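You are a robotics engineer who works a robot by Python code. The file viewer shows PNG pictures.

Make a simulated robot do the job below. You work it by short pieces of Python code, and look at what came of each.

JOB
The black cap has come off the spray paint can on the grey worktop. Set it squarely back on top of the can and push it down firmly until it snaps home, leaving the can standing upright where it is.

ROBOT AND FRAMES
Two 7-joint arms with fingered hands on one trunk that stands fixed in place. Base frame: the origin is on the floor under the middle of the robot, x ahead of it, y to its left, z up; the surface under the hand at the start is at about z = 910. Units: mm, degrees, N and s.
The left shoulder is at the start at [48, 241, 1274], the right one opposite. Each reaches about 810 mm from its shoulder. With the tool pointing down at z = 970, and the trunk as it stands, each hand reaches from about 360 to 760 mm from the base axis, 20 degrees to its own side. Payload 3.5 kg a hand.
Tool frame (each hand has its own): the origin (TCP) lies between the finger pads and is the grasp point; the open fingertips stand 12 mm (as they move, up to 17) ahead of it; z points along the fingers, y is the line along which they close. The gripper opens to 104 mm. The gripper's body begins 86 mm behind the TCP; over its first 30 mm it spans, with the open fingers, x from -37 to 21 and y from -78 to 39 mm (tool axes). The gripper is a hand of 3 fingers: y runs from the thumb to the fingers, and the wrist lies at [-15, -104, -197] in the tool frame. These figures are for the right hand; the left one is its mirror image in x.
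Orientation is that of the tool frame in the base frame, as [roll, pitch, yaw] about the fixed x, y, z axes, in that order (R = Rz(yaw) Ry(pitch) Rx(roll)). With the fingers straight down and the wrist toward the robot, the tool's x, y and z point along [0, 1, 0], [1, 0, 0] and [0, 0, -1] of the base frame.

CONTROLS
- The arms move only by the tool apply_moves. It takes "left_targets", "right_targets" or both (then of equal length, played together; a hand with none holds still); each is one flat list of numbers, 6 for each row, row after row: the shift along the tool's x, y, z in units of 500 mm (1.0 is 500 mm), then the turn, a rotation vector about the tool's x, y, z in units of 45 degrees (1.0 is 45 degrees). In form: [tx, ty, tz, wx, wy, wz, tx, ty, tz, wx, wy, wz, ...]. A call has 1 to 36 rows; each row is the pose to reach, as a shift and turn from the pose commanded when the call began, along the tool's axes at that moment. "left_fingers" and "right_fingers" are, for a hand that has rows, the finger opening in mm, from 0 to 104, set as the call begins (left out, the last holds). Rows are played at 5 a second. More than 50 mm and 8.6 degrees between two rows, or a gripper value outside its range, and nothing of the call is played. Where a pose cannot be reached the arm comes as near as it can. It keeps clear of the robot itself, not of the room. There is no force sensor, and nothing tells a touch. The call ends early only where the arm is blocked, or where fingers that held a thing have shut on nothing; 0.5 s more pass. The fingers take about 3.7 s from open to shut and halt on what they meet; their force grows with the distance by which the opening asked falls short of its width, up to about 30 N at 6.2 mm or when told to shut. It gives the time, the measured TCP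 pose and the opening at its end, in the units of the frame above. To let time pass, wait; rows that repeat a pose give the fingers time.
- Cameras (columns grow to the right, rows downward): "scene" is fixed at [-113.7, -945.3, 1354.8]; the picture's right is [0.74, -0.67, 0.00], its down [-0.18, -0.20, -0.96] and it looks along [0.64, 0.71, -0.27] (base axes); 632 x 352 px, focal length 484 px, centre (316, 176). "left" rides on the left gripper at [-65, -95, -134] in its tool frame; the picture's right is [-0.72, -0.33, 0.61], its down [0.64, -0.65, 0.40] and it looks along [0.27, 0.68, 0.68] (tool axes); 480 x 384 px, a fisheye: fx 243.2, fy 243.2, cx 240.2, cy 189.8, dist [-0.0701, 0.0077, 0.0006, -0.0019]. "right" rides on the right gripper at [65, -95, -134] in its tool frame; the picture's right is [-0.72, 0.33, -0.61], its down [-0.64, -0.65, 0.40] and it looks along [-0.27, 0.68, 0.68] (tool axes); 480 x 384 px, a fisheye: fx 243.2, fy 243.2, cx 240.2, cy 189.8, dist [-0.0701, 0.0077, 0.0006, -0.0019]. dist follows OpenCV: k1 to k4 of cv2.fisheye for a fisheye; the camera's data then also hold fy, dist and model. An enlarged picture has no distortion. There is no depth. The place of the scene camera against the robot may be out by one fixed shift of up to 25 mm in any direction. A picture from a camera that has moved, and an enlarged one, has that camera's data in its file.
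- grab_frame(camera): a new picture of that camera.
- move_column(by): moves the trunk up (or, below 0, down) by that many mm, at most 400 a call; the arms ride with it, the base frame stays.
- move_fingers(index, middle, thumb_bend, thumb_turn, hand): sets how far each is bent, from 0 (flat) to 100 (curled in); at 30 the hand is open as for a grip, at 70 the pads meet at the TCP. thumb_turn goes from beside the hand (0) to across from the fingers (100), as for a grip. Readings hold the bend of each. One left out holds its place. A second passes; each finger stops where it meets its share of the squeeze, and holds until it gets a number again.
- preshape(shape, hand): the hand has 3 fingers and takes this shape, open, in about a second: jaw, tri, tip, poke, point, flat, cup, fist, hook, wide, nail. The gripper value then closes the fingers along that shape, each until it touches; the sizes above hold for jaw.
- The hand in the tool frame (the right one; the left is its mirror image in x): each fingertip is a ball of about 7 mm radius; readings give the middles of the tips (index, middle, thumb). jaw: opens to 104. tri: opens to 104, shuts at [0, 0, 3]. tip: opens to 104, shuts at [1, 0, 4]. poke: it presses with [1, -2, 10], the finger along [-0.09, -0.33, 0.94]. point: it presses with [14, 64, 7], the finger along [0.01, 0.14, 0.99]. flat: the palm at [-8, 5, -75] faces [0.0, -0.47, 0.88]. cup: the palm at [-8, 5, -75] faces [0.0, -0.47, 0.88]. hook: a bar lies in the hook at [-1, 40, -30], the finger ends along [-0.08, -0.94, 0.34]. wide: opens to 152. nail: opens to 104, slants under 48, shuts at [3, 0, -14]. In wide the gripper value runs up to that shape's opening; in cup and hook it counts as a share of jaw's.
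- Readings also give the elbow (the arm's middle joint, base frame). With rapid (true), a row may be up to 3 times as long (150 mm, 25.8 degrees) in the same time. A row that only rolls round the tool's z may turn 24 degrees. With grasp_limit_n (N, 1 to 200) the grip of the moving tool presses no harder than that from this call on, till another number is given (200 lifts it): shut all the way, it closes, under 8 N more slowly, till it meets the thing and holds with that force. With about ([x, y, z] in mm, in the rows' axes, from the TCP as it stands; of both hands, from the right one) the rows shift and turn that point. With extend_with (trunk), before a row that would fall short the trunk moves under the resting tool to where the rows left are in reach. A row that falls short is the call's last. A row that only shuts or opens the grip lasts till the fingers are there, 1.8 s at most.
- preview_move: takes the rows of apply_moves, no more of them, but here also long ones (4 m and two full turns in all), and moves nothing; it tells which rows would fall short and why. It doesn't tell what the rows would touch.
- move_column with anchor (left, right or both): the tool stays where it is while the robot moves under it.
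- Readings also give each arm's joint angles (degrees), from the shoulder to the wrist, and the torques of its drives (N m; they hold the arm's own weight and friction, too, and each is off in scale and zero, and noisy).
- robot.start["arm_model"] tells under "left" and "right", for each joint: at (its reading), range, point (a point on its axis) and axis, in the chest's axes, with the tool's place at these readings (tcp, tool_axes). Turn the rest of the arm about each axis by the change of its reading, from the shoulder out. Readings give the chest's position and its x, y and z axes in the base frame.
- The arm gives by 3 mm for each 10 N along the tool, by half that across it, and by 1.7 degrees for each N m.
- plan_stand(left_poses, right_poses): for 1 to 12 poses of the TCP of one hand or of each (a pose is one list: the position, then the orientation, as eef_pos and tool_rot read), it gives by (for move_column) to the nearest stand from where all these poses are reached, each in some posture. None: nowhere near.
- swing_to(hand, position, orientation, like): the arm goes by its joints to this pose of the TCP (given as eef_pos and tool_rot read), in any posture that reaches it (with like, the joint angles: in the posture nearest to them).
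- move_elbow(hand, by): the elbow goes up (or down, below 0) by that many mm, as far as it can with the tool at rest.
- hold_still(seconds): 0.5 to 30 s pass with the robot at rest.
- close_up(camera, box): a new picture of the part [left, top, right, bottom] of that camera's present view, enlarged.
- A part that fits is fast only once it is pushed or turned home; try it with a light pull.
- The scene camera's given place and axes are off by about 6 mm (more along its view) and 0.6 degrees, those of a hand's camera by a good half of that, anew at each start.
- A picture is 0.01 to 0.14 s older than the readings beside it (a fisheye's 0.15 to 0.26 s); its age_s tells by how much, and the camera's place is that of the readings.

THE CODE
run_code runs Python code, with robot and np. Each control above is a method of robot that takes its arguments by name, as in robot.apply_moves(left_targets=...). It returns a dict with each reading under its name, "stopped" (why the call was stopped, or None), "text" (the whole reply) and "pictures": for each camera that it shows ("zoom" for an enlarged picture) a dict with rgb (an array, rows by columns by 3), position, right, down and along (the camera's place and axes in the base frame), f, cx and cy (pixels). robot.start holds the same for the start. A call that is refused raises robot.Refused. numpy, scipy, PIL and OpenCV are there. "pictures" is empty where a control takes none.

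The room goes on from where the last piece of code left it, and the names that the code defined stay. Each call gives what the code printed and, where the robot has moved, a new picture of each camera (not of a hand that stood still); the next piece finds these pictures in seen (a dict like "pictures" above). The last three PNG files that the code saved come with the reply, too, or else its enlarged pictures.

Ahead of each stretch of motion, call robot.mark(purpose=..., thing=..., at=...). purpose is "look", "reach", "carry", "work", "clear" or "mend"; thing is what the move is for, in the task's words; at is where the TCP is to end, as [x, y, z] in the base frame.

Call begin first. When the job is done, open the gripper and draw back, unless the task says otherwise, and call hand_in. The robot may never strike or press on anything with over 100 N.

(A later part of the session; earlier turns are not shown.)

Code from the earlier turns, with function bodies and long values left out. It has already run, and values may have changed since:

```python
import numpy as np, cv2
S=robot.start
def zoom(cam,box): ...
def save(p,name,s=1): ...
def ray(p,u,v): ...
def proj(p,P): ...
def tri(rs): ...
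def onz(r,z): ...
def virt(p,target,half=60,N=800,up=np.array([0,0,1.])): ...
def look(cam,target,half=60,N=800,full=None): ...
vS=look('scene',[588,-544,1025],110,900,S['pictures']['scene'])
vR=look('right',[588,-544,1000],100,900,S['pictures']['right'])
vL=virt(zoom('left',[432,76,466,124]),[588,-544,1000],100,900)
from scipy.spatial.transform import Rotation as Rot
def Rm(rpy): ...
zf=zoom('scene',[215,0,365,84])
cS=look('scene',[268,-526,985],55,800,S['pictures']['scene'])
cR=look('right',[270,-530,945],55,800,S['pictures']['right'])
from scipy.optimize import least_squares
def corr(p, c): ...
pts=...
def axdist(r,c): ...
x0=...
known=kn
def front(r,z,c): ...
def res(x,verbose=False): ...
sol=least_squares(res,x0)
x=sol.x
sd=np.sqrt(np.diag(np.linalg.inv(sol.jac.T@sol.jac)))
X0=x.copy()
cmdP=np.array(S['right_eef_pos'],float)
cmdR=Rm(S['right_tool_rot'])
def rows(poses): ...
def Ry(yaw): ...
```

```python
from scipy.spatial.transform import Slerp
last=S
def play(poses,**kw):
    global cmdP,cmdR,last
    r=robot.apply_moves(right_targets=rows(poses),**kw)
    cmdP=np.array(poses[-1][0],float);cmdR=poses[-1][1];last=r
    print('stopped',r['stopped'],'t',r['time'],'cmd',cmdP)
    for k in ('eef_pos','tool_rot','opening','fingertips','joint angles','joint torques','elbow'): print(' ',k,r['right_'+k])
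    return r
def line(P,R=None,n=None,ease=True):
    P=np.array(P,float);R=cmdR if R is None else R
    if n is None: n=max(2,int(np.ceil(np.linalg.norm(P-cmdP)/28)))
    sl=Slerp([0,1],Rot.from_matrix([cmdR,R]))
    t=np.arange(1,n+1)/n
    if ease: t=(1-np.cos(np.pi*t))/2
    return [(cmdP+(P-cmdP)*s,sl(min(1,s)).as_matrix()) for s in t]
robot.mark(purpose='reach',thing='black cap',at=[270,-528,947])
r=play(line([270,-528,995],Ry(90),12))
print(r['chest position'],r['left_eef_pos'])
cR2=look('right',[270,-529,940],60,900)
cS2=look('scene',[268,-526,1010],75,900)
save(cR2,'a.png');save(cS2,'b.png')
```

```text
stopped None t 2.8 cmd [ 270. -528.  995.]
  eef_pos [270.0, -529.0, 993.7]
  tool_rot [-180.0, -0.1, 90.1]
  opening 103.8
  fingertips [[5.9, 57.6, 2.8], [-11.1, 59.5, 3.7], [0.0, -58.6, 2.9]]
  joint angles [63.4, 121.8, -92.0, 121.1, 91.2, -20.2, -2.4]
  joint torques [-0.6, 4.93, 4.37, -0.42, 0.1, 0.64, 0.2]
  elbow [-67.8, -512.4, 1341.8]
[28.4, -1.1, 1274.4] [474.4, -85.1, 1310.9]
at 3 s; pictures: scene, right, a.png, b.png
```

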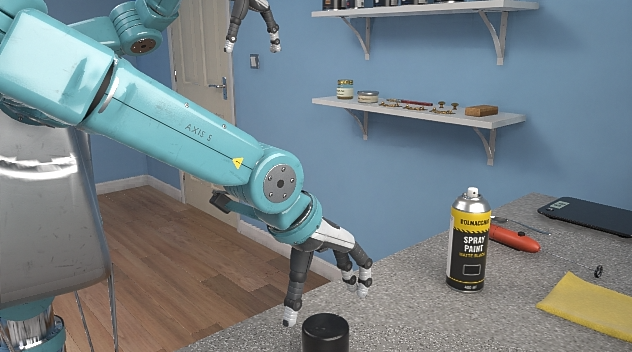

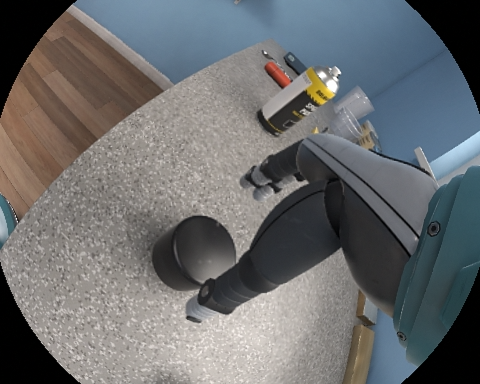

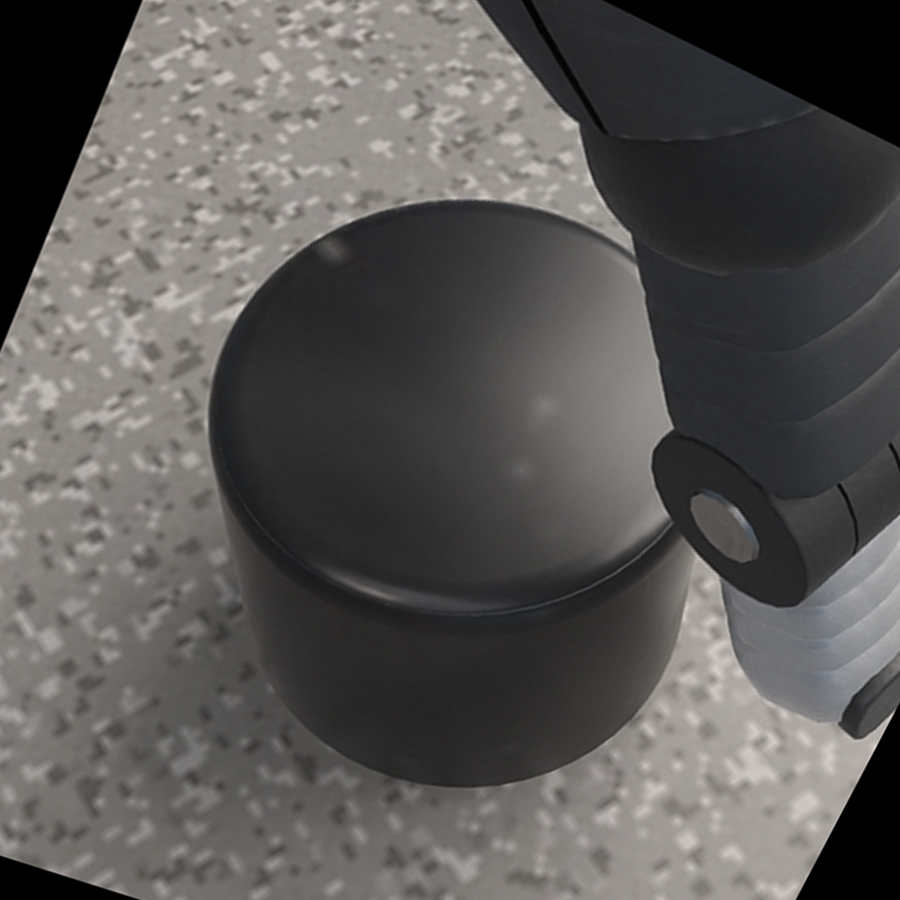

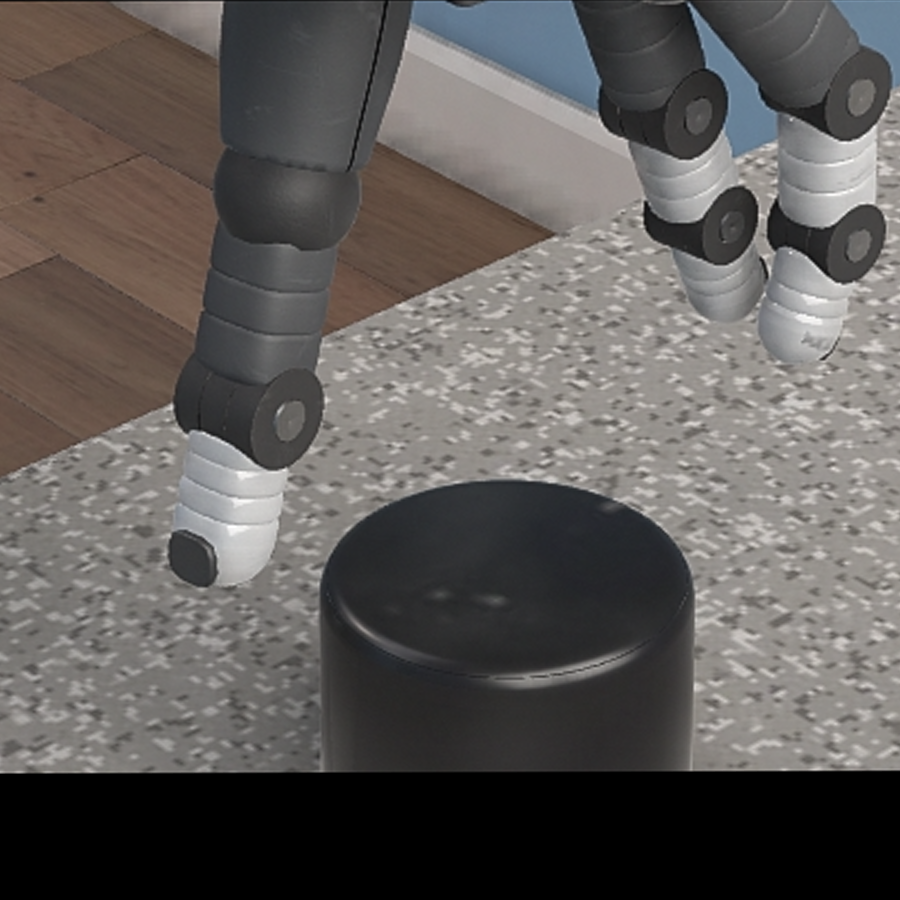

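```python
S2=last
vR2=look('right',[589,-543,1005],110,900)
tips2=np.array(S2['right_eef_pos'])+np.array(S2['right_fingertips'])@Rm(S2['right_tool_rot']).T
fR=look('right',(tips2[0]+tips2[1])/2,30,500); tR=look('right',tips2[2],30,500)
save(vR2,'a.png');save(np.hstack([fR['rgb'],tR['rgb']]),'b.png')
print(proj(corr(fR,X0[6:12]),tips2[:2]),proj(corr(tR,X0[6:12]),tips2[2]),proj(corr(cS2,X0[:6]),tips2))
print(proj(corr(cR2,X0[6:12]),X0[29:].reshape(-1,3)[4:]))
```

```text
[[184.36 298.01]
 [308.79 258.07]] [[262.57 274.58]] [[727.5  303.1 ]
 [805.32 339.74]
 [232.64 560.69]]
[[511.53 461.15]
 [536.38 398.03]
 [322.47 241.36]]
at 3 s; pictures: a.png, b.png
```

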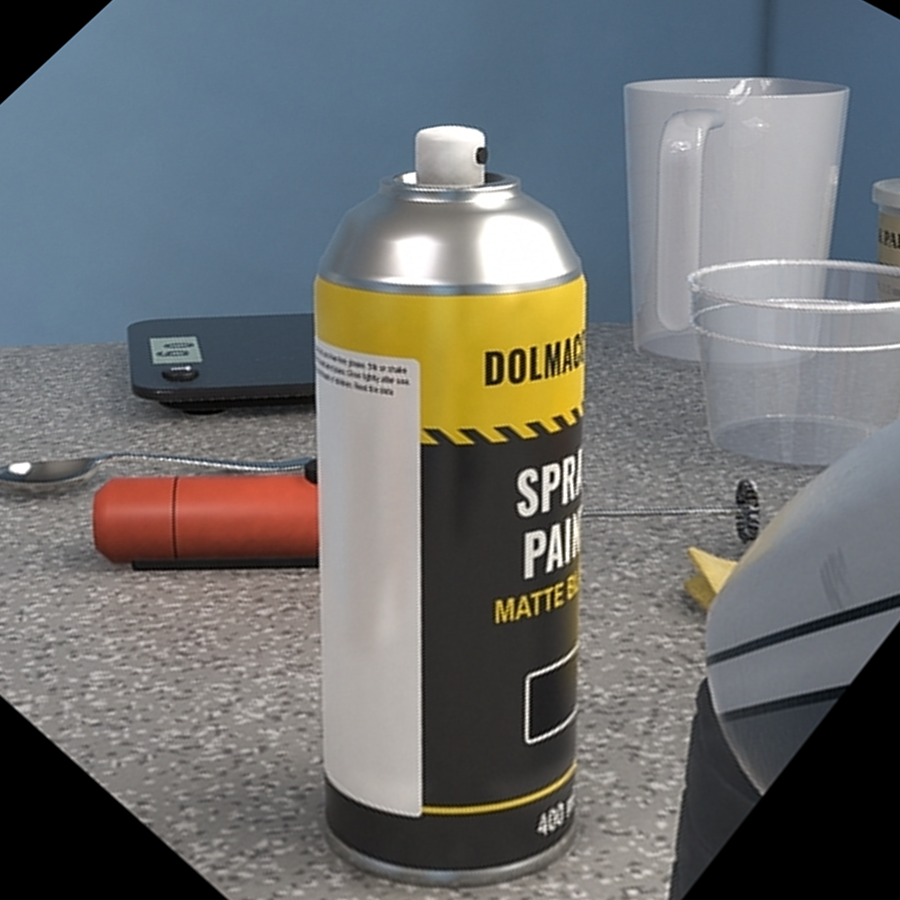

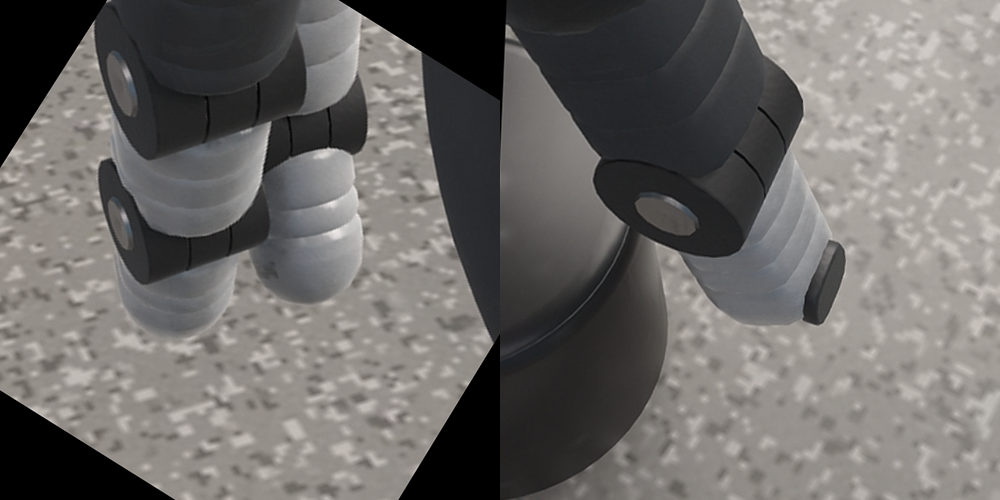

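```python
pts[0].append(('R',vR2,421,360));pts[1].append(('R',vR2,422,818));pts[3].append(('R',vR2,688,548))
pts[4].append(('R',cR2,520,469));pts[5].append(('R',cR2,545,405));pts[6].append(('R',cR2,333,250))
def res2(x):
    C={'S':x[0:6],'R':x[6:12],'L':x[12:18]}
    cx,cy,rad,zt,zy,zr,zn=x[18:25]; px,py,pr,pz=x[25:29]
    c=np.array([cx,cy]);c2=np.array([px,py])
    def RY(c,p,u,v): return ray(corr(p,C[c]),u,v)
    def pr_(c,p,u,v,X,s):
        o,d=RY(c,p,u,v); return list(np.cross(np.array(X)-o,d)/s)
    r=list(res(x))
    for X,(u,v) in zip(tips2,[(723,284),(801,322),(226,537)]): r+=pr_('S',cS2,u,v,X,1.2)
    for X,(p,u,v) in zip(tips2,[(fR,176,283),(fR,308,250),(tR,262,257)]): r+=pr_('R',p,u,v,X,1.2)
    for o in [(314,290),(327,820)]: r.append((axdist(RY('R',vR2,*o),c)+rad)/.4)
    for o in [(587,290),(576,820)]: r.append((axdist(RY('R',vR2,*o),c)-rad)/.4)
    r+=pr_('R',vR2,450,129,[cx,cy,zn],.5)+pr_('R',vR2,450,180,[cx,cy,zr],.5)
    r.append((front(RY('R',vR2,450,887),zt,c)-rad+.5)/1.)
    r.append((axdist(RY('R',cR2,208,420),c2)+pr)/.3)
    r.append((axdist(RY('R',cR2,690,570),c2)-pr)/.3)
    r.append((front(RY('R',cR2,467,787),zt,c2)-pr)/.4)
    return np.array(r)
sol=least_squares(res2,X0);x=sol.x
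sd=np.sqrt(np.diag(np.linalg.inv(sol.jac.T@sol.jac)))
print(sol.cost*2,len(sol.fun));print(x[:18].reshape(3,6));print(x[18:25],sd[18:25]);print(x[25:29],sd[25:29]);print(x[29:].reshape(-1,3))
print(sol.fun[-32:])
X1=x.copy()
```

```text
55.04374232066681 180
[[ -2.21  -5.39 -22.97   0.18   0.35   0.55]
 [  0.52  -0.5    0.65  -0.18  -0.39   0.  ]
 [ -0.86   1.2    3.69   0.08   0.07  -0.08]]
[ 591.5  -544.32   32.43  906.85 1053.67 1074.35 1085.95] [0.87 0.83 0.11 0.79 0.7  0.75 0.72]
[ 268.97 -530.55   31.96  958.78] [0.66 0.57 0.14 1.07]
[[ 561.99 -531.55 1038.42]
 [ 561.62 -531.63  925.95]
 [ 806.58 -537.96  943.99]
 [ 744.43 -658.93  924.37]
 [ 255.23 -528.93  960.15]
 [ 260.81 -536.56  960.33]
 [ 296.04 -528.03  959.97]]
[-0.09  0.16  0.09 -0.33  0.32 -0.05  0.35  0.42  0.85  0.21 -1.01  0.66
 -0.05 -0.21  0.06 -0.98 -0.03 -0.24 -0.73  1.08 -0.18  0.57 -0.05 -0.67
  0.73  0.06 -0.16  0.69  0.01  1.09  0.32 -0.  ]
at 3 s; pictures: none, as the robot has not moved
```

```python
robot.mark(purpose='reach',thing='black cap',at=[269,-529,944])
r=play(line([269,-528.4,945],n=4),right_fingers=80)
r=play([(cmdP,cmdR)],right_fingers=0)
cR3=look('right',[269,-530,935],60,900)
cS3=look('scene',[268,-530,1000],65,900)
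save(cR3,'a.png');save(cS3,'b.png')
```

```text
stopped None t 4.1 cmd [ 269.  -528.4  945. ]
  eef_pos [269.1, -529.2, 944.0]
  tool_rot [-180.0, -0.1, 90.1]
  opening 78.7
  fingertips [[6.1, 43.9, 4.5], [-11.3, 45.0, 4.0], [-0.4, -43.7, 4.3]]
  joint angles [62.4, 115.9, -100.0, 117.3, 78.3, -12.2, 7.6]
  joint torques [0.93, 6.04, 4.21, 0.34, 0.08, 0.49, 0.17]
  elbow [-46.2, -523.0, 1328.6]
stopped None t 5.9 cmd [ 269.  -528.4  945. ]
  eef_pos [269.1, -529.3, 944.4]
  tool_rot [-180.0, -0.1, 90.1]
  opening 52.0
  fingertips [[4.8, 35.4, 4.1], [-12.4, 34.9, 3.8], [-0.6, -38.4, 3.1]]
  joint angles [62.4, 115.9, -99.9, 117.3, 78.3, -12.3, 7.6]
  joint torques [0.11, 5.43, 4.23, 0.13, 0.23, 0.54, 0.12]
  elbow [-42.5, -524.1, 1323.8]
at 6 s; pictures: scene, right, a.png, b.png
```

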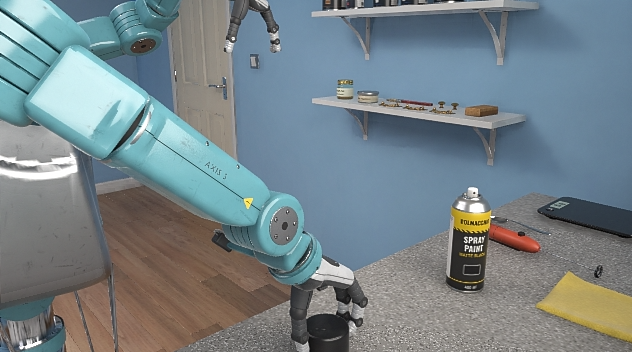

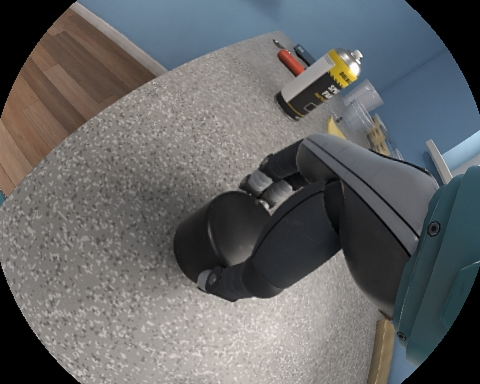

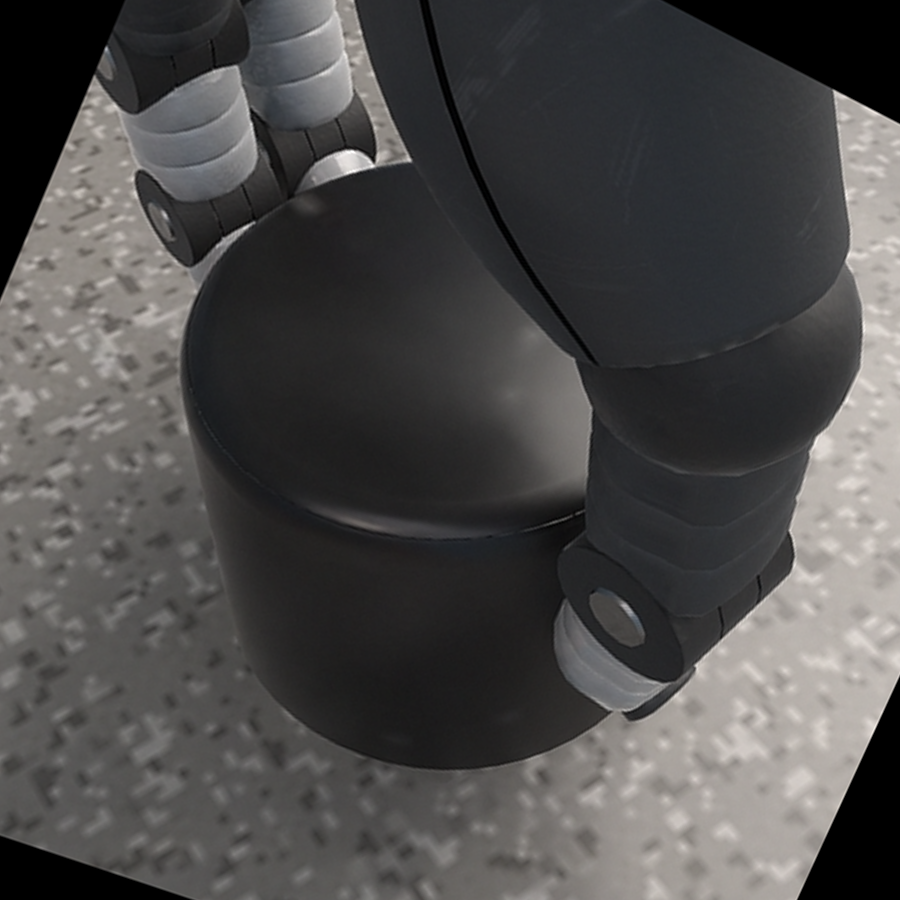

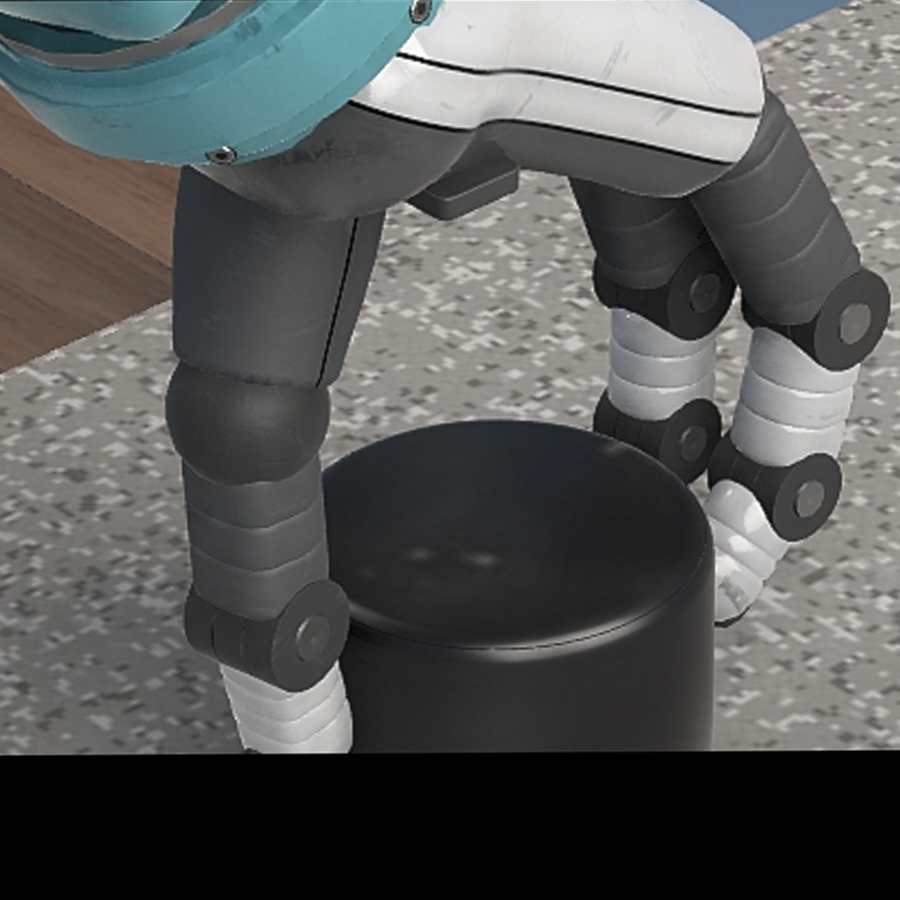

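```python
S3=last
def bez(Ps,n):
    Ps=np.array(Ps,float);t=np.linspace(0,1,400)[:,None]
    B=(1-t)**3*Ps[0]+3*t*(1-t)**2*Ps[1]+3*t*t*(1-t)*Ps[2]+t**3*Ps[3]
    s=np.r_[0,np.cumsum(np.linalg.norm(np.diff(B,axis=0),axis=1))]
    e=(1-np.cos(np.pi*np.arange(1,n+1)/n))/2*s[-1]
    return np.c_[[np.interp(e,s,B[:,i]) for i in range(3)]].T
path=bez([cmdP,[269,-528.4,1120],[585,-541.5,1215],[594,-541.5,1134]],18)
print(path,np.linalg.norm(np.diff(path,axis=0),axis=1).max())
robot.mark(purpose='carry',thing='black cap',at=[594,-542,1093])
r=play([(p,cmdR) for p in path])
S4=last
def views(z=1085,half=75):
    a=look('scene',np.array([591.5,-544.3,z])+[5,-7,28],half,900)
    b=look('left',[591.5,-544.3,z],half,900)
    c=look('right',[591.5,-544.3,z],half,900)
    save(a,'a.png');save(b,'b.png');save(c,'c.png')
    return a,b,c
V4=views()
```

```text
[[ 269.04 -528.4   948.39]
 [ 269.63 -528.43  958.42]
 [ 272.07 -528.53  974.65]
 [ 278.24 -528.78  996.05]
 [ 289.84 -529.26 1020.92]
 [ 307.72 -530.   1047.2 ]
 [ 331.66 -530.99 1072.98]
 [ 360.59 -532.18 1096.83]
 [ 393.08 -533.51 1117.79]
 [ 427.58 -534.93 1135.26]
 [ 462.54 -536.35 1148.8 ]
 [ 496.47 -537.73 1158.07]
 [ 527.91 -538.99 1162.75]
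 [ 555.32 -540.08 1162.43]
 [ 576.73 -540.91 1156.67]
 [ 589.37 -541.37 1146.46]
 [ 593.43 -541.49 1137.34]
 [ 594.   -541.5  1134.  ]] 38.69500603221067
stopped stopped in row 8 (right hand): the held thing left the tool; the commanded pose is now the measured one t 7.8 cmd [ 594.  -541.5 1134. ]
  eef_pos [334.7, -531.1, 1073.8]
  tool_rot [-179.9, -0.1, 90.1]
  opening 17.0
  fingertips [[6.6, 15.3, 4.2], [-10.7, 18.4, 3.9], [-0.3, -13.8, 2.6]]
  joint angles [63.1, 116.6, -71.4, 116.3, 97.2, -38.3, 1.3]
  joint torques [1.23, 5.32, 4.98, -0.8, 0.09, 0.65, 0.21]
  elbow [-40.8, -522.6, 1340.3]
at 9 s; pictures: scene, right, a.png, b.png, c.png
```

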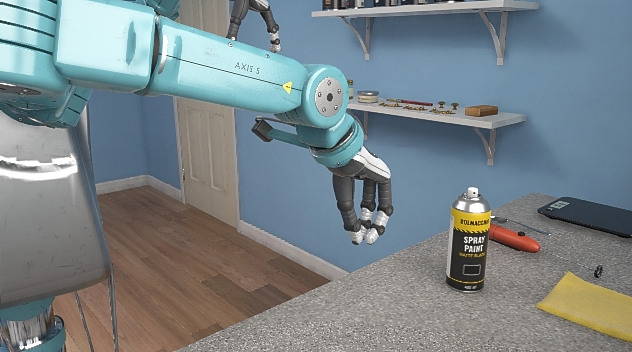

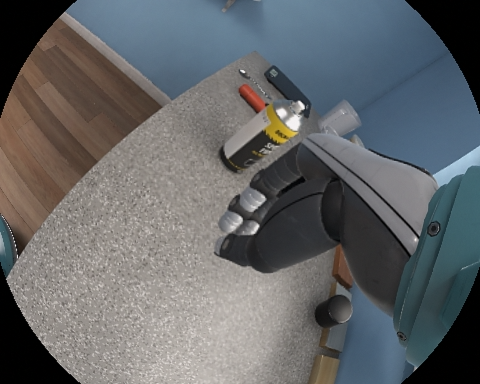

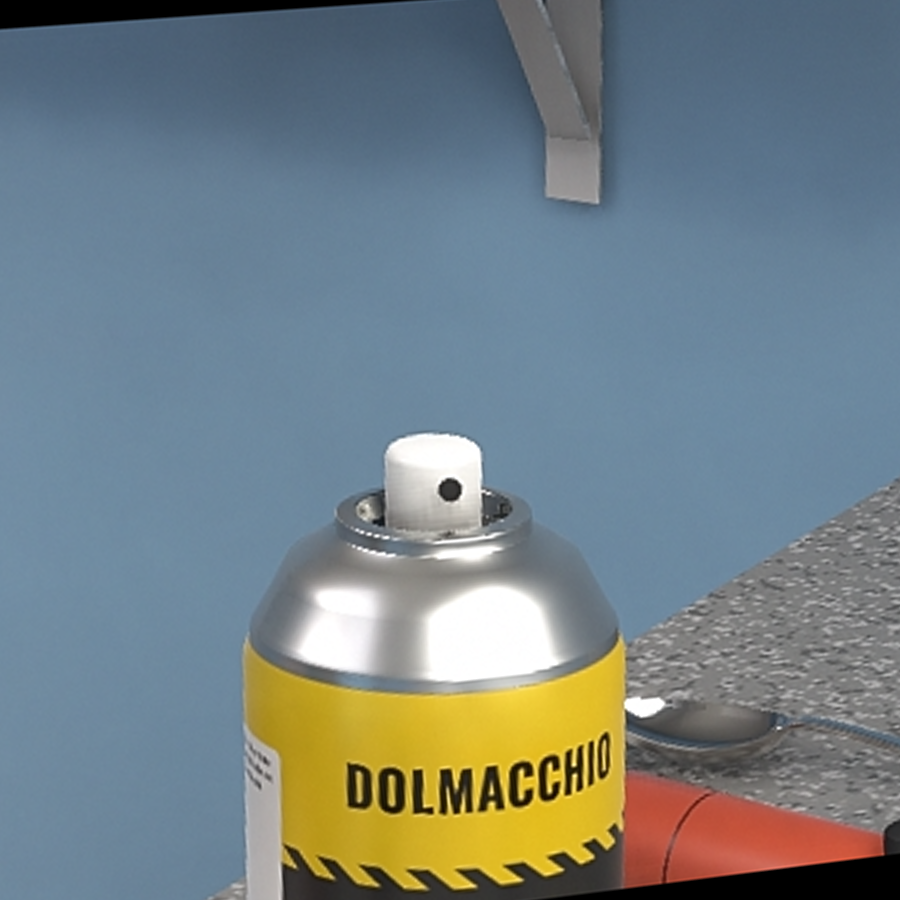

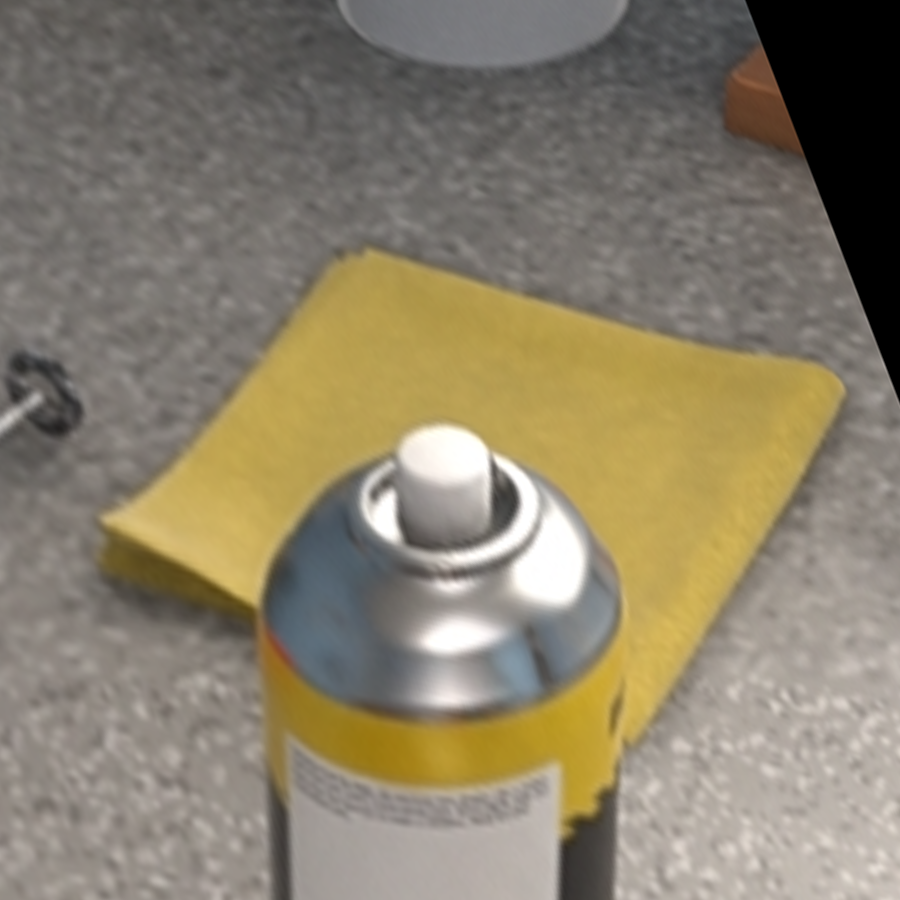

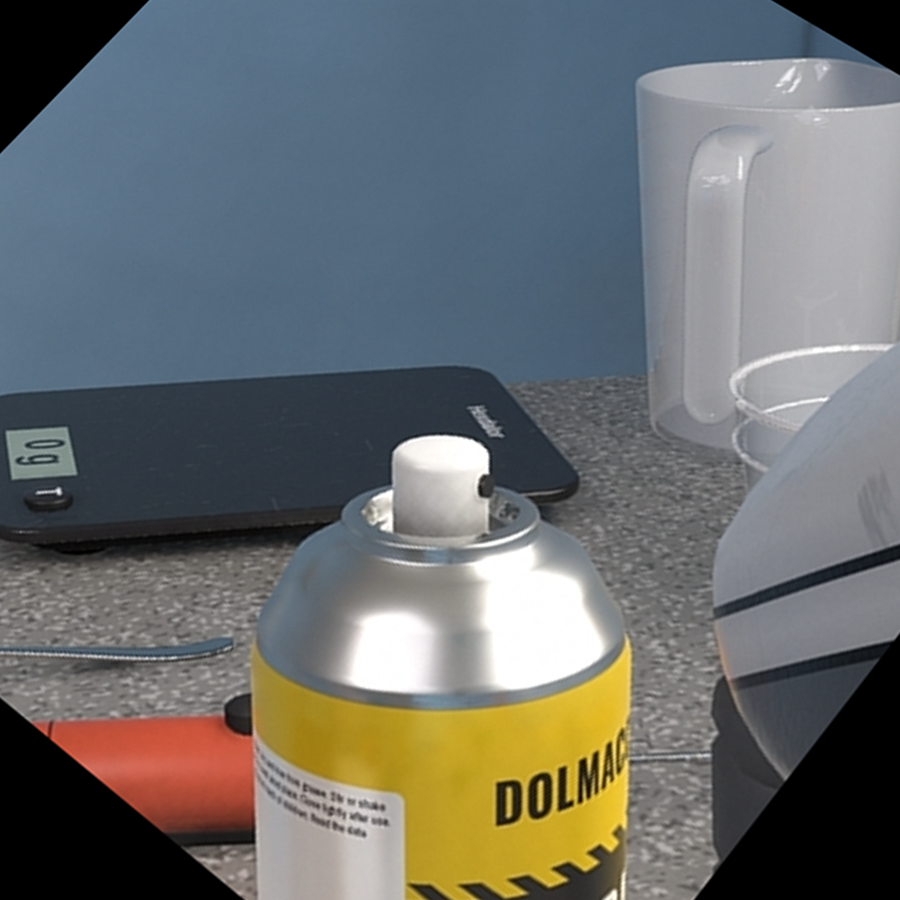

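```python
cmdP=np.array(last['right_eef_pos'],float);cmdR=Rm(last['right_tool_rot'])
g=robot.grab_frame(camera='right');print(g['text'])
F=g['pictures']['right']
P=onz(ray(corr(F,X1[6:12]),333,311),934);print(P)
k1=look('right',P,60,900);k2=look('right',P,220,900)
k0=virt(S['pictures']['right'],P,260,900)
save(k1,'a.png');save(k2,'b.png');save(k0,'c.png')
print(S3['text'])
```

```text
taken
[ 433.22 -893.37  934.  ]
time: 5.9
left_eef_pos: [474.3, -85.1, 1311.0]
left_tool_rot: [-180.0, -0.1, 90.1]
left_opening: 103.2
left_shape: jaw
left_bend: [30.0, 30.0, 30.0, 97.0]
left_fingertips: [[-6.0, 58.4, 2.9], [10.8, 59.3, 4.3], [0.1, -58.2, 2.2]]
left_joint angles: [106.5, -11.4, -55.2, 71.5, 50.2, -115.2, 65.8]
left_joint torques: [8.61, 2.04, 3.89, 1.14, -0.31, 0.44, 0.14]
left_elbow: [329.2, 158.6, 1348.4]
right_eef_pos: [269.1, -529.3, 944.4]
right_tool_rot: [-180.0, -0.1, 90.1]
right_opening: 52.0
right_shape: jaw
right_bend: [49.0, 49.0, 52.0, 100.0]
right_fingertips: [[4.8, 35.4, 4.1], [-12.4, 34.9, 3.8], [-0.6, -38.4, 3.1]]
right_joint angles: [62.4, 115.9, -99.9, 117.3, 78.3, -12.3, 7.6]
right_joint torques: [0.11, 5.43, 4.23, 0.13, 0.23, 0.54, 0.12]
right_elbow: [-42.5, -524.1, 1323.8]
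right joints allow a turn about the tool's z of: [0.0, 0.0]
trunk travel left (down, up): [-369.0, 385.0]
chest position: [28.3, -1.1, 1274.4]
chest axes: [[0.9969, 0.0, -0.0786], [0.0, 1.0, 0.0], [0.0786, 0.0, 0.9969]]
at 9 s; pictures: a.png, b.png, c.png
```

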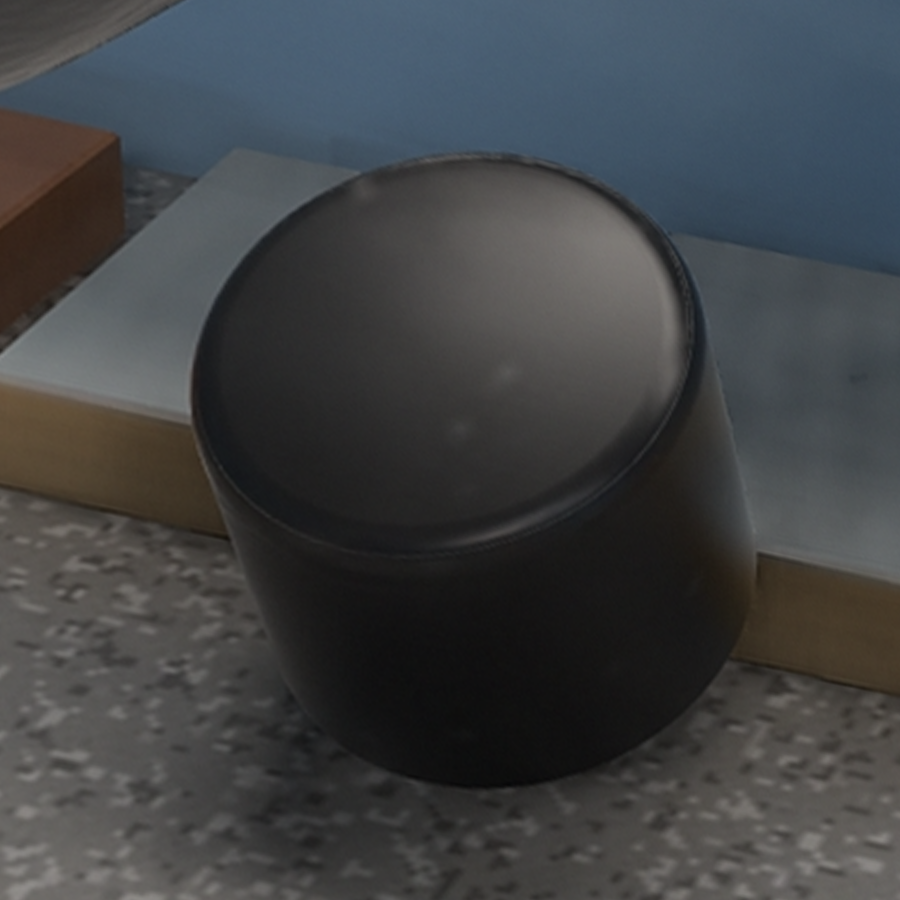

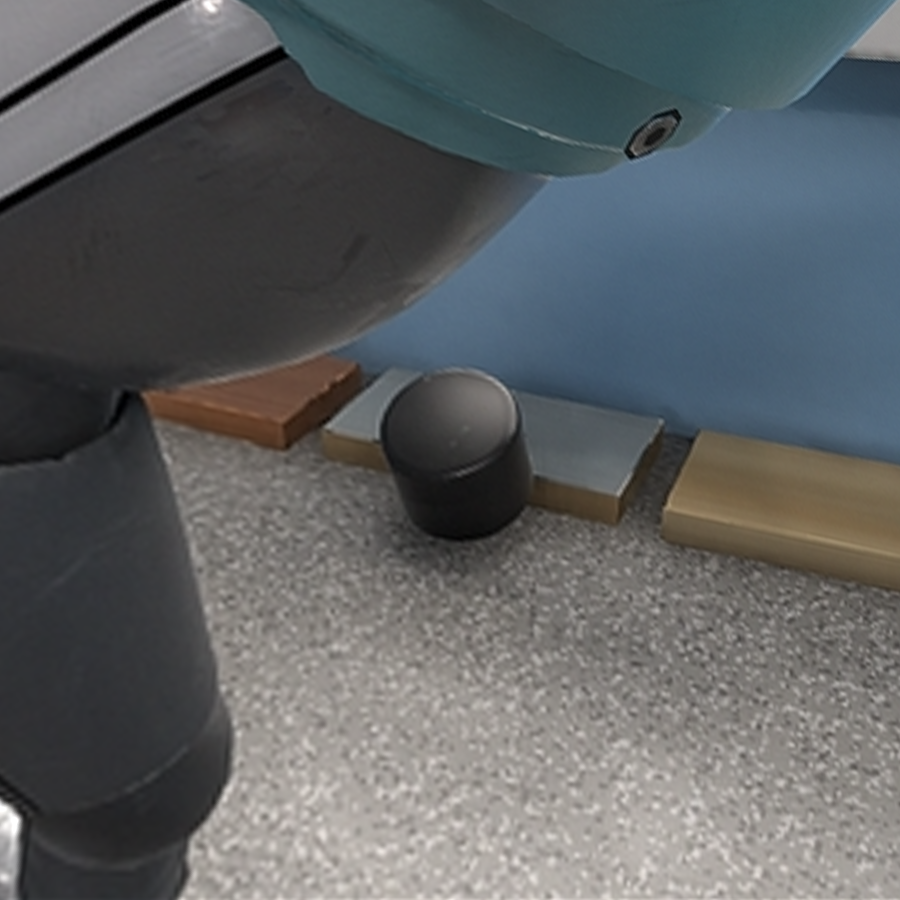

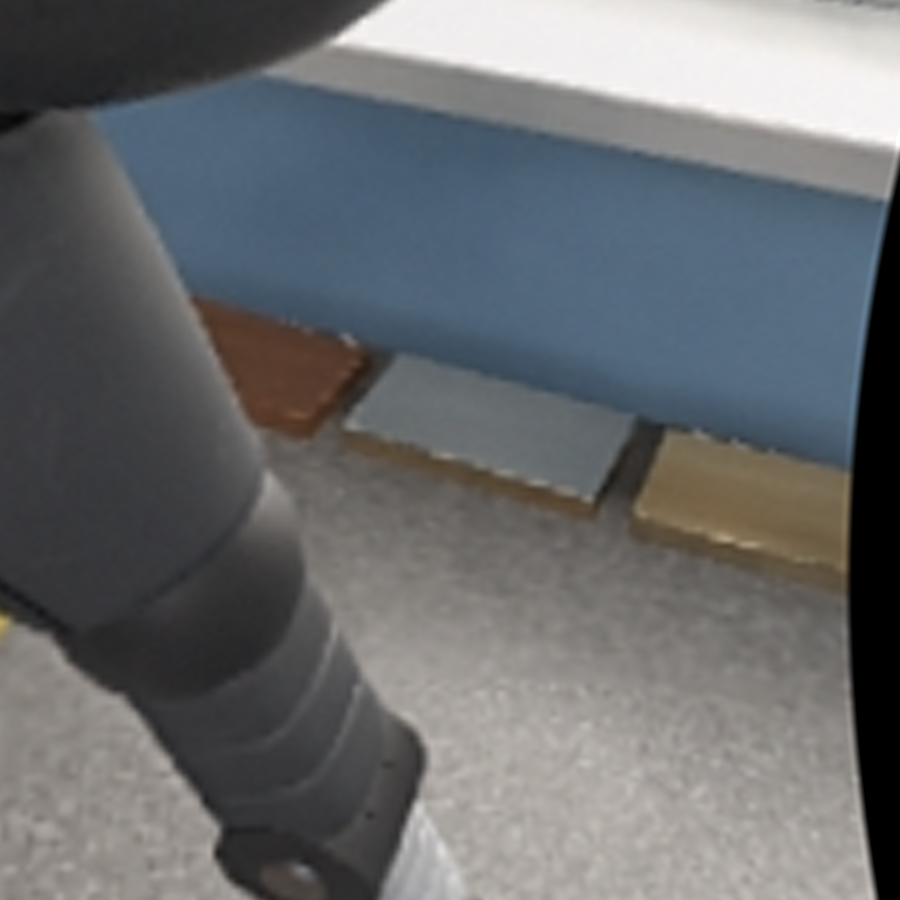

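```python
CS,CR,CL=X1[:6],X1[6:12],X1[12:18]
for a,b in [((420,555),(490,404)),((481,560),(515,342)),((612,449),(306,204))]:
    print(tri([ray(corr(cS3,CS),*a),ray(corr(cR3,CR),*b)]))
print(X1[29:].reshape(-1,3)[4:])
# board
for nm,uv in [('grey front bottom L',(325,458)),('grey front bottom R',(618,523)),('wood front bottom L',(664,541)),('red front bottom R',(286,449)),('wall foot',(680,436)),('wall foot2',(375,373))]:
    print(nm,onz(ray(corr(k2,CR),*uv),907))
for nm,uv in [('grey front bottom L',(345,444)),('grey front bottom R',(594,516)),('wall foot',(652,424))]:
    print('start',nm,onz(ray(corr(k0,CR),*uv),907))
print('top R corner',tri([ray(corr(k2,CR),620,493),ray(corr(k0,CR),594,500)]),tri([ray(corr(k2,CR),664,420),ray(corr(k0,CR),636,417)]))
def capmodel(c,ax,R=32.,H=53.3,fil=3.5,n=180):
    ax=ax/np.linalg.norm(ax);e1=np.cross([0,1,0],ax);e1/=np.linalg.norm(e1);e2=np.cross(ax,e1)
    t=np.linspace(0,2*np.pi,n,endpoint=False);ring=np.cos(t)[:,None]*e1+np.sin(t)[:,None]*e2
    prof=[(R,0)]+[(R-fil+fil*np.cos(a),H-fil+fil*np.sin(a)) for a in np.linspace(0,np.pi/2,4)]
    return np.vstack([c+ring*r+ax*h for r,h in prof])
def sil_res(p,pts2,c,ax,**kw):
    q=proj(p,capmodel(c,ax,**kw))
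    from scipy.spatial import ConvexHull
    E=ConvexHull(q).equations
    return (np.array(pts2)@E[:,:2].T+E[:,2]).max(1)
def axv(a,b): return np.array([np.tan(np.radians(a)),np.tan(np.radians(b)),1])/np.linalg.norm([np.tan(np.radians(a)),np.tan(np.radians(b)),1])
e2=[(208,420),(230,330),(300,247),(380,210),(470,199),(560,216),(630,254),(690,570),(672,668),(600,750),(467,787),(350,756),(270,675),(235,560)]
s=least_squares(lambda y:sil_res(corr(cR2,CR),e2,np.array([y[0],y[1],907]),np.array([0,0,1.]),R=y[2],H=y[3]),[269,-530,32,53]);print('shape',s.x,s.fun)
capR,capH=s.x[2:]
e1=[(191,390),(205,320),(250,248),(330,187),(410,158),(480,151),(560,165),(640,205),(690,270),(715,365),(740,470),(757,560),(745,630),(700,700),(620,755),(500,787),(400,774),(320,722),(265,630),(228,535),(200,450)]
s=least_squares(lambda y:sil_res(corr(k1,CR),e1,y[:3],axv(*y[3:5]),R=capR,H=capH),[433,-900,916,0,17]);print('pose',s.x,s.fun)
M=capmodel(s.x[:3],axv(*s.x[3:5]));print('lowest',M[M[:,2].argmin()])
def f(y):
    M=capmodel(y[:3],axv(*y[3:5]))
    return np.r_[sil_res(corr(k1,CR),e1,y[:3],axv(*y[3:5]),R=capR,H=capH),(M[:,2].min()-907)*3]
s=least_squares(f,s.x);print('pose on table',s.x,s.fun)
capC=s.x[:3].copy();capA=axv(*s.x[3:5])
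```

```text
(array([ 257.2 , -527.75,  958.58]), [np.float64(1.2468111303868048), np.float64(1.2468111303867293)])
(array([ 262.51, -535.42,  959.36]), [np.float64(1.5219354657130486), np.float64(1.5219354657128459)])
(array([ 296.47, -527.41,  960.59]), [np.float64(1.6681109720169391), np.float64(1.6681109720171612)])
[[ 255.23 -528.93  960.15]
 [ 260.81 -536.56  960.33]
 [ 296.04 -528.03  959.97]]
grey front bottom L [ 515.37 -907.12  907.  ]
grey front bottom R [ 353.3 -911.2  907. ]
wood front bottom L [ 328.82 -905.36  907.  ]
red front bottom R [ 539.68 -906.84  907.  ]
wall foot [  347.77 -1008.61   907.  ]
wall foot2 [  539.56 -1009.91   907.  ]
start grey front bottom L [ 513.05 -905.91  907.  ]
start grey front bottom R [ 351.57 -908.08  907.  ]
start wall foot [  345.65 -1000.38   907.  ]
top R corner (array([ 347.33, -888.54,  938.78]), [np.float64(0.3270401969471688), np.float64(0.3270401969471256)]) (array([ 348.4 , -967.53,  937.26]), [np.float64(0.10259961352088333), np.float64(0.10259961352080829)])
shape [ 269.13 -530.86   32.51   51.67] [-0.21  0.13  2.92  1.99  0.72 -1.43 -4.31 -3.87  5.96  3.09 -1.12 -2.06
 -1.8   0.34]
pose [ 423.85 -888.67  923.76   -0.33   26.05] [-1.85 -1.23  0.75  1.69  1.52  0.55 -2.36 -0.62 -1.28 -1.64  0.17  1.15
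  2.69  2.35 -1.76 -1.6  -0.27 -1.04  3.74  2.57 -2.87]
lowest [ 423.94 -859.92  909.7 ]
pose on table [ 424.29 -889.81  922.96   -0.05   25.9 ] [-1.36 -0.62  1.58  2.67  2.51  1.5  -1.49  0.29 -0.18 -0.63  0.71  1.45
  3.16  3.01 -0.95 -0.79  0.47 -0.23  4.6   3.2  -2.42  5.94]
at 9 s; pictures: none, as the robot has not moved
```

```python
def Rax(A,yaw):
    ax=np.cross([0,0,1.],A);an=np.arcsin(np.linalg.norm(ax))
    return Rot.from_rotvec(ax/np.linalg.norm(ax)*an).as_matrix()@Ry(yaw)
def rpy(R): return [float(v) for v in Rot.from_matrix(R).as_euler('xyz',degrees=True)]
G=capC+capA*36
print(G)
for yaw in (75,60,45,30,15,0):
    R=Rax(capA,yaw)
    r=robot.preview_move(right_targets=rows([(G+capA*55,R),(G,R)]))
    print(yaw,r['text'])
    print('   ',robot.plan_stand(right_poses=[[float(v) for v in G]+rpy(R),[float(v) for v in G+55*capA]+rpy(R),[592,-543,1135,180,0,60],[592,-543,1090,180,0,60]])['text'])
```

```text
[ 424.26 -874.08  955.34]
75 right hand would fall short: row 1, 2 (row 1: the arm is stretched; short by 6.0 mm and 0.0 degrees; the last pose is in reach with the trunk moved by -150.0 mm; with extend_with the robot looks for a place from which the rows are in reach)
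right fingertips at the last pose, as now bent (base frame): [[431.0, -872.0, 950.0], [427.0, -887.0, 957.0], [417.0, -874.0, 952.0]]
    by: None
60 right hand would fall short: row 2 (row 2: the arm is stretched; short by 33.0 mm and 0.0 degrees; the last pose is in reach with the trunk moved by -100.0 mm; with extend_with the robot looks for a place from which the rows are in reach)
right fingertips at the last pose, as now bent (base frame): [[432.0, -874.0, 951.0], [424.0, -887.0, 958.0], [418.0, -872.0, 952.0]]
    by: None
45 right hand would fall short: row 2 (row 2: the arm is stretched; short by 17.0 mm and 0.0 degrees; the last pose is in reach with the trunk moved by -50.0 mm; with extend_with the robot looks for a place from which the rows are in reach)
right fingertips at the last pose, as now bent (base frame): [[432.0, -876.0, 952.0], [420.0, -887.0, 958.0], [419.0, -871.0, 951.0]]
    by: -200.0
30 right hand would fall short: row 2 (row 2: the arm is stretched; short by 13.0 mm and 0.0 degrees; the last pose is in reach with the trunk moved by -50.0 mm; with extend_with the robot looks for a place from which the rows are in reach)
right fingertips at the last pose, as now bent (base frame): [[432.0, -878.0, 953.0], [417.0, -886.0, 957.0], [420.0, -870.0, 951.0]]
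    by: -200.0
15 right hand would fall short: row 2 (row 2: the arm is stretched; short by 22.0 mm and 0.0 degrees; the last pose is in reach with the trunk moved by -50.0 mm; with extend_with the robot looks for a place from which the rows are in reach)
right fingertips at the last pose, as now bent (base frame): [[431.0, -880.0, 954.0], [414.0, -884.0, 956.0], [422.0, -870.0, 950.0]]
    by: -200.0
0 right hand would fall short: row 2 (row 2: the arm is stretched; short by 42.0 mm and 0.0 degrees; the last pose is in reach with the trunk moved by -200.0 mm; with extend_with the robot looks for a place from which the rows are in reach)
right fingertips at the last pose, as now bent (base frame): [[429.0, -882.0, 955.0], [412.0, -882.0, 955.0], [423.0, -870.0, 950.0]]
    by: -200.0
at 9 s; pictures: scene
```

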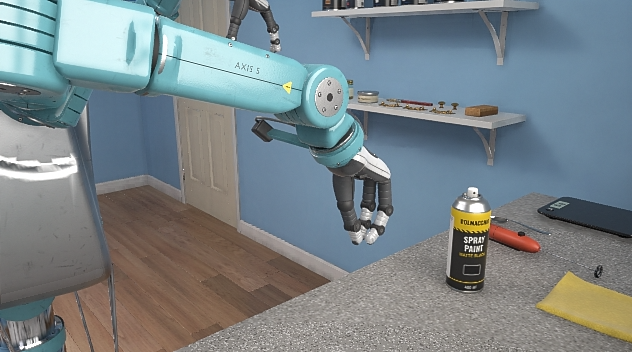

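```python
robot.mark(purpose='mend',thing='black cap',at=[float(v) for v in G])
r=robot.move_column(by=-150,anchor='right');print(r['text']);last=r
cmdP=np.array(r['right_eef_pos'],float);cmdR=Rm(r['right_tool_rot'])
Rg=Rax(capA,35)
pv=robot.preview_move(right_targets=rows(line(G+capA*50,Rg,13)+[(G,Rg),(G-capA*10,Rg)]));print(pv['text'])
def play(poses,**kw):
    global cmdP,cmdR,last
    r=robot.apply_moves(right_targets=rows(poses),**kw)
    cmdP=np.array(poses[-1][0],float);cmdR=poses[-1][1];last=r
    if r['stopped']: cmdP=np.array(r['right_eef_pos'],float);cmdR=Rm(r['right_tool_rot'])
    print('stopped',r['stopped'],'t',r['time'],'cmd',cmdP,np.array(rpy(cmdR)))
    for k in ('eef_pos','tool_rot','opening','bend','fingertips','joint angles','joint torques','elbow'): print(' ',k,r['right_'+k])
    return r
if not r['stopped'] and 'every row is in reach' in pv['text']:
    r=play(line(G+capA*50,Rg,13),right_fingers=88)
    S5=r
    k5=look('right',capC+capA*26,55,1000);save(k5,'a.png')
```

```text
time: 11.5
left_eef_pos: [473.7, -85.3, 1161.1]
left_tool_rot: [-180.0, -0.1, 90.1]
left_opening: 103.2
left_shape: jaw
left_bend: [30.0, 30.0, 30.0, 97.0]
left_fingertips: [[-6.0, 58.4, 2.9], [10.8, 59.3, 4.3], [0.1, -58.2, 2.2]]
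left_joint angles: [119.3, -7.7, -61.4, 80.7, 63.4, -115.6, 77.4]
left_joint torques: [7.8, 2.2, 3.56, -0.19, -0.39, 0.38, 0.09]
left_elbow: [371.1, 175.8, 1226.4]
right_eef_pos: [333.7, -529.6, 1075.0]
right_tool_rot: [-180.0, 0.0, 90.1]
right_opening: 0.9
right_shape: jaw
right_bend: [71.0, 71.0, 74.0, 100.0]
right_fingertips: [[6.0, 0.9, 2.9], [-12.3, 5.3, 4.4], [-2.9, 0.9, -2.1]]
right_joint angles: [72.4, 126.8, -47.8, 113.3, 116.7, -62.1, -6.0]
right_joint torques: [-0.8, 4.15, 4.63, -1.92, 0.27, 0.62, 0.19]
right_elbow: [-41.0, -496.4, 1218.7]
trunk travel left (down, up): [-219.0, 535.0]
chest position: [74.2, 0.4, 1123.9]
chest axes: [[0.9794, 0.0, -0.2019], [0.0, 1.0, 0.0], [0.2019, 0.0, 0.9794]]
every row is in reach
right fingertips at the last pose, as now bent (base frame): [[429.0, -878.0, 941.0], [417.0, -891.0, 946.0], [422.0, -881.0, 947.0]]
stopped None t 14.6 cmd [ 424.22 -852.24 1000.32] [158.28  14.47  32.21]
  eef_pos [424.2, -853.1, 999.5]
  tool_rot [158.6, 14.5, 32.3]
  opening 85.7
  bend [36.0, 36.0, 38.0, 98.0]
  fingertips [[6.0, 51.0, 4.1], [-10.9, 50.8, 4.3], [-0.2, -51.6, 3.0]]
  joint angles [49.5, 90.3, -33.2, 62.3, 44.1, -50.5, 36.6]
  joint torques [5.26, 12.06, 4.51, 0.59, -0.42, 0.55, 0.22]
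  elbow [120.4, -543.1, 1122.6]
at 15 s; pictures: scene, right, left, a.png
```

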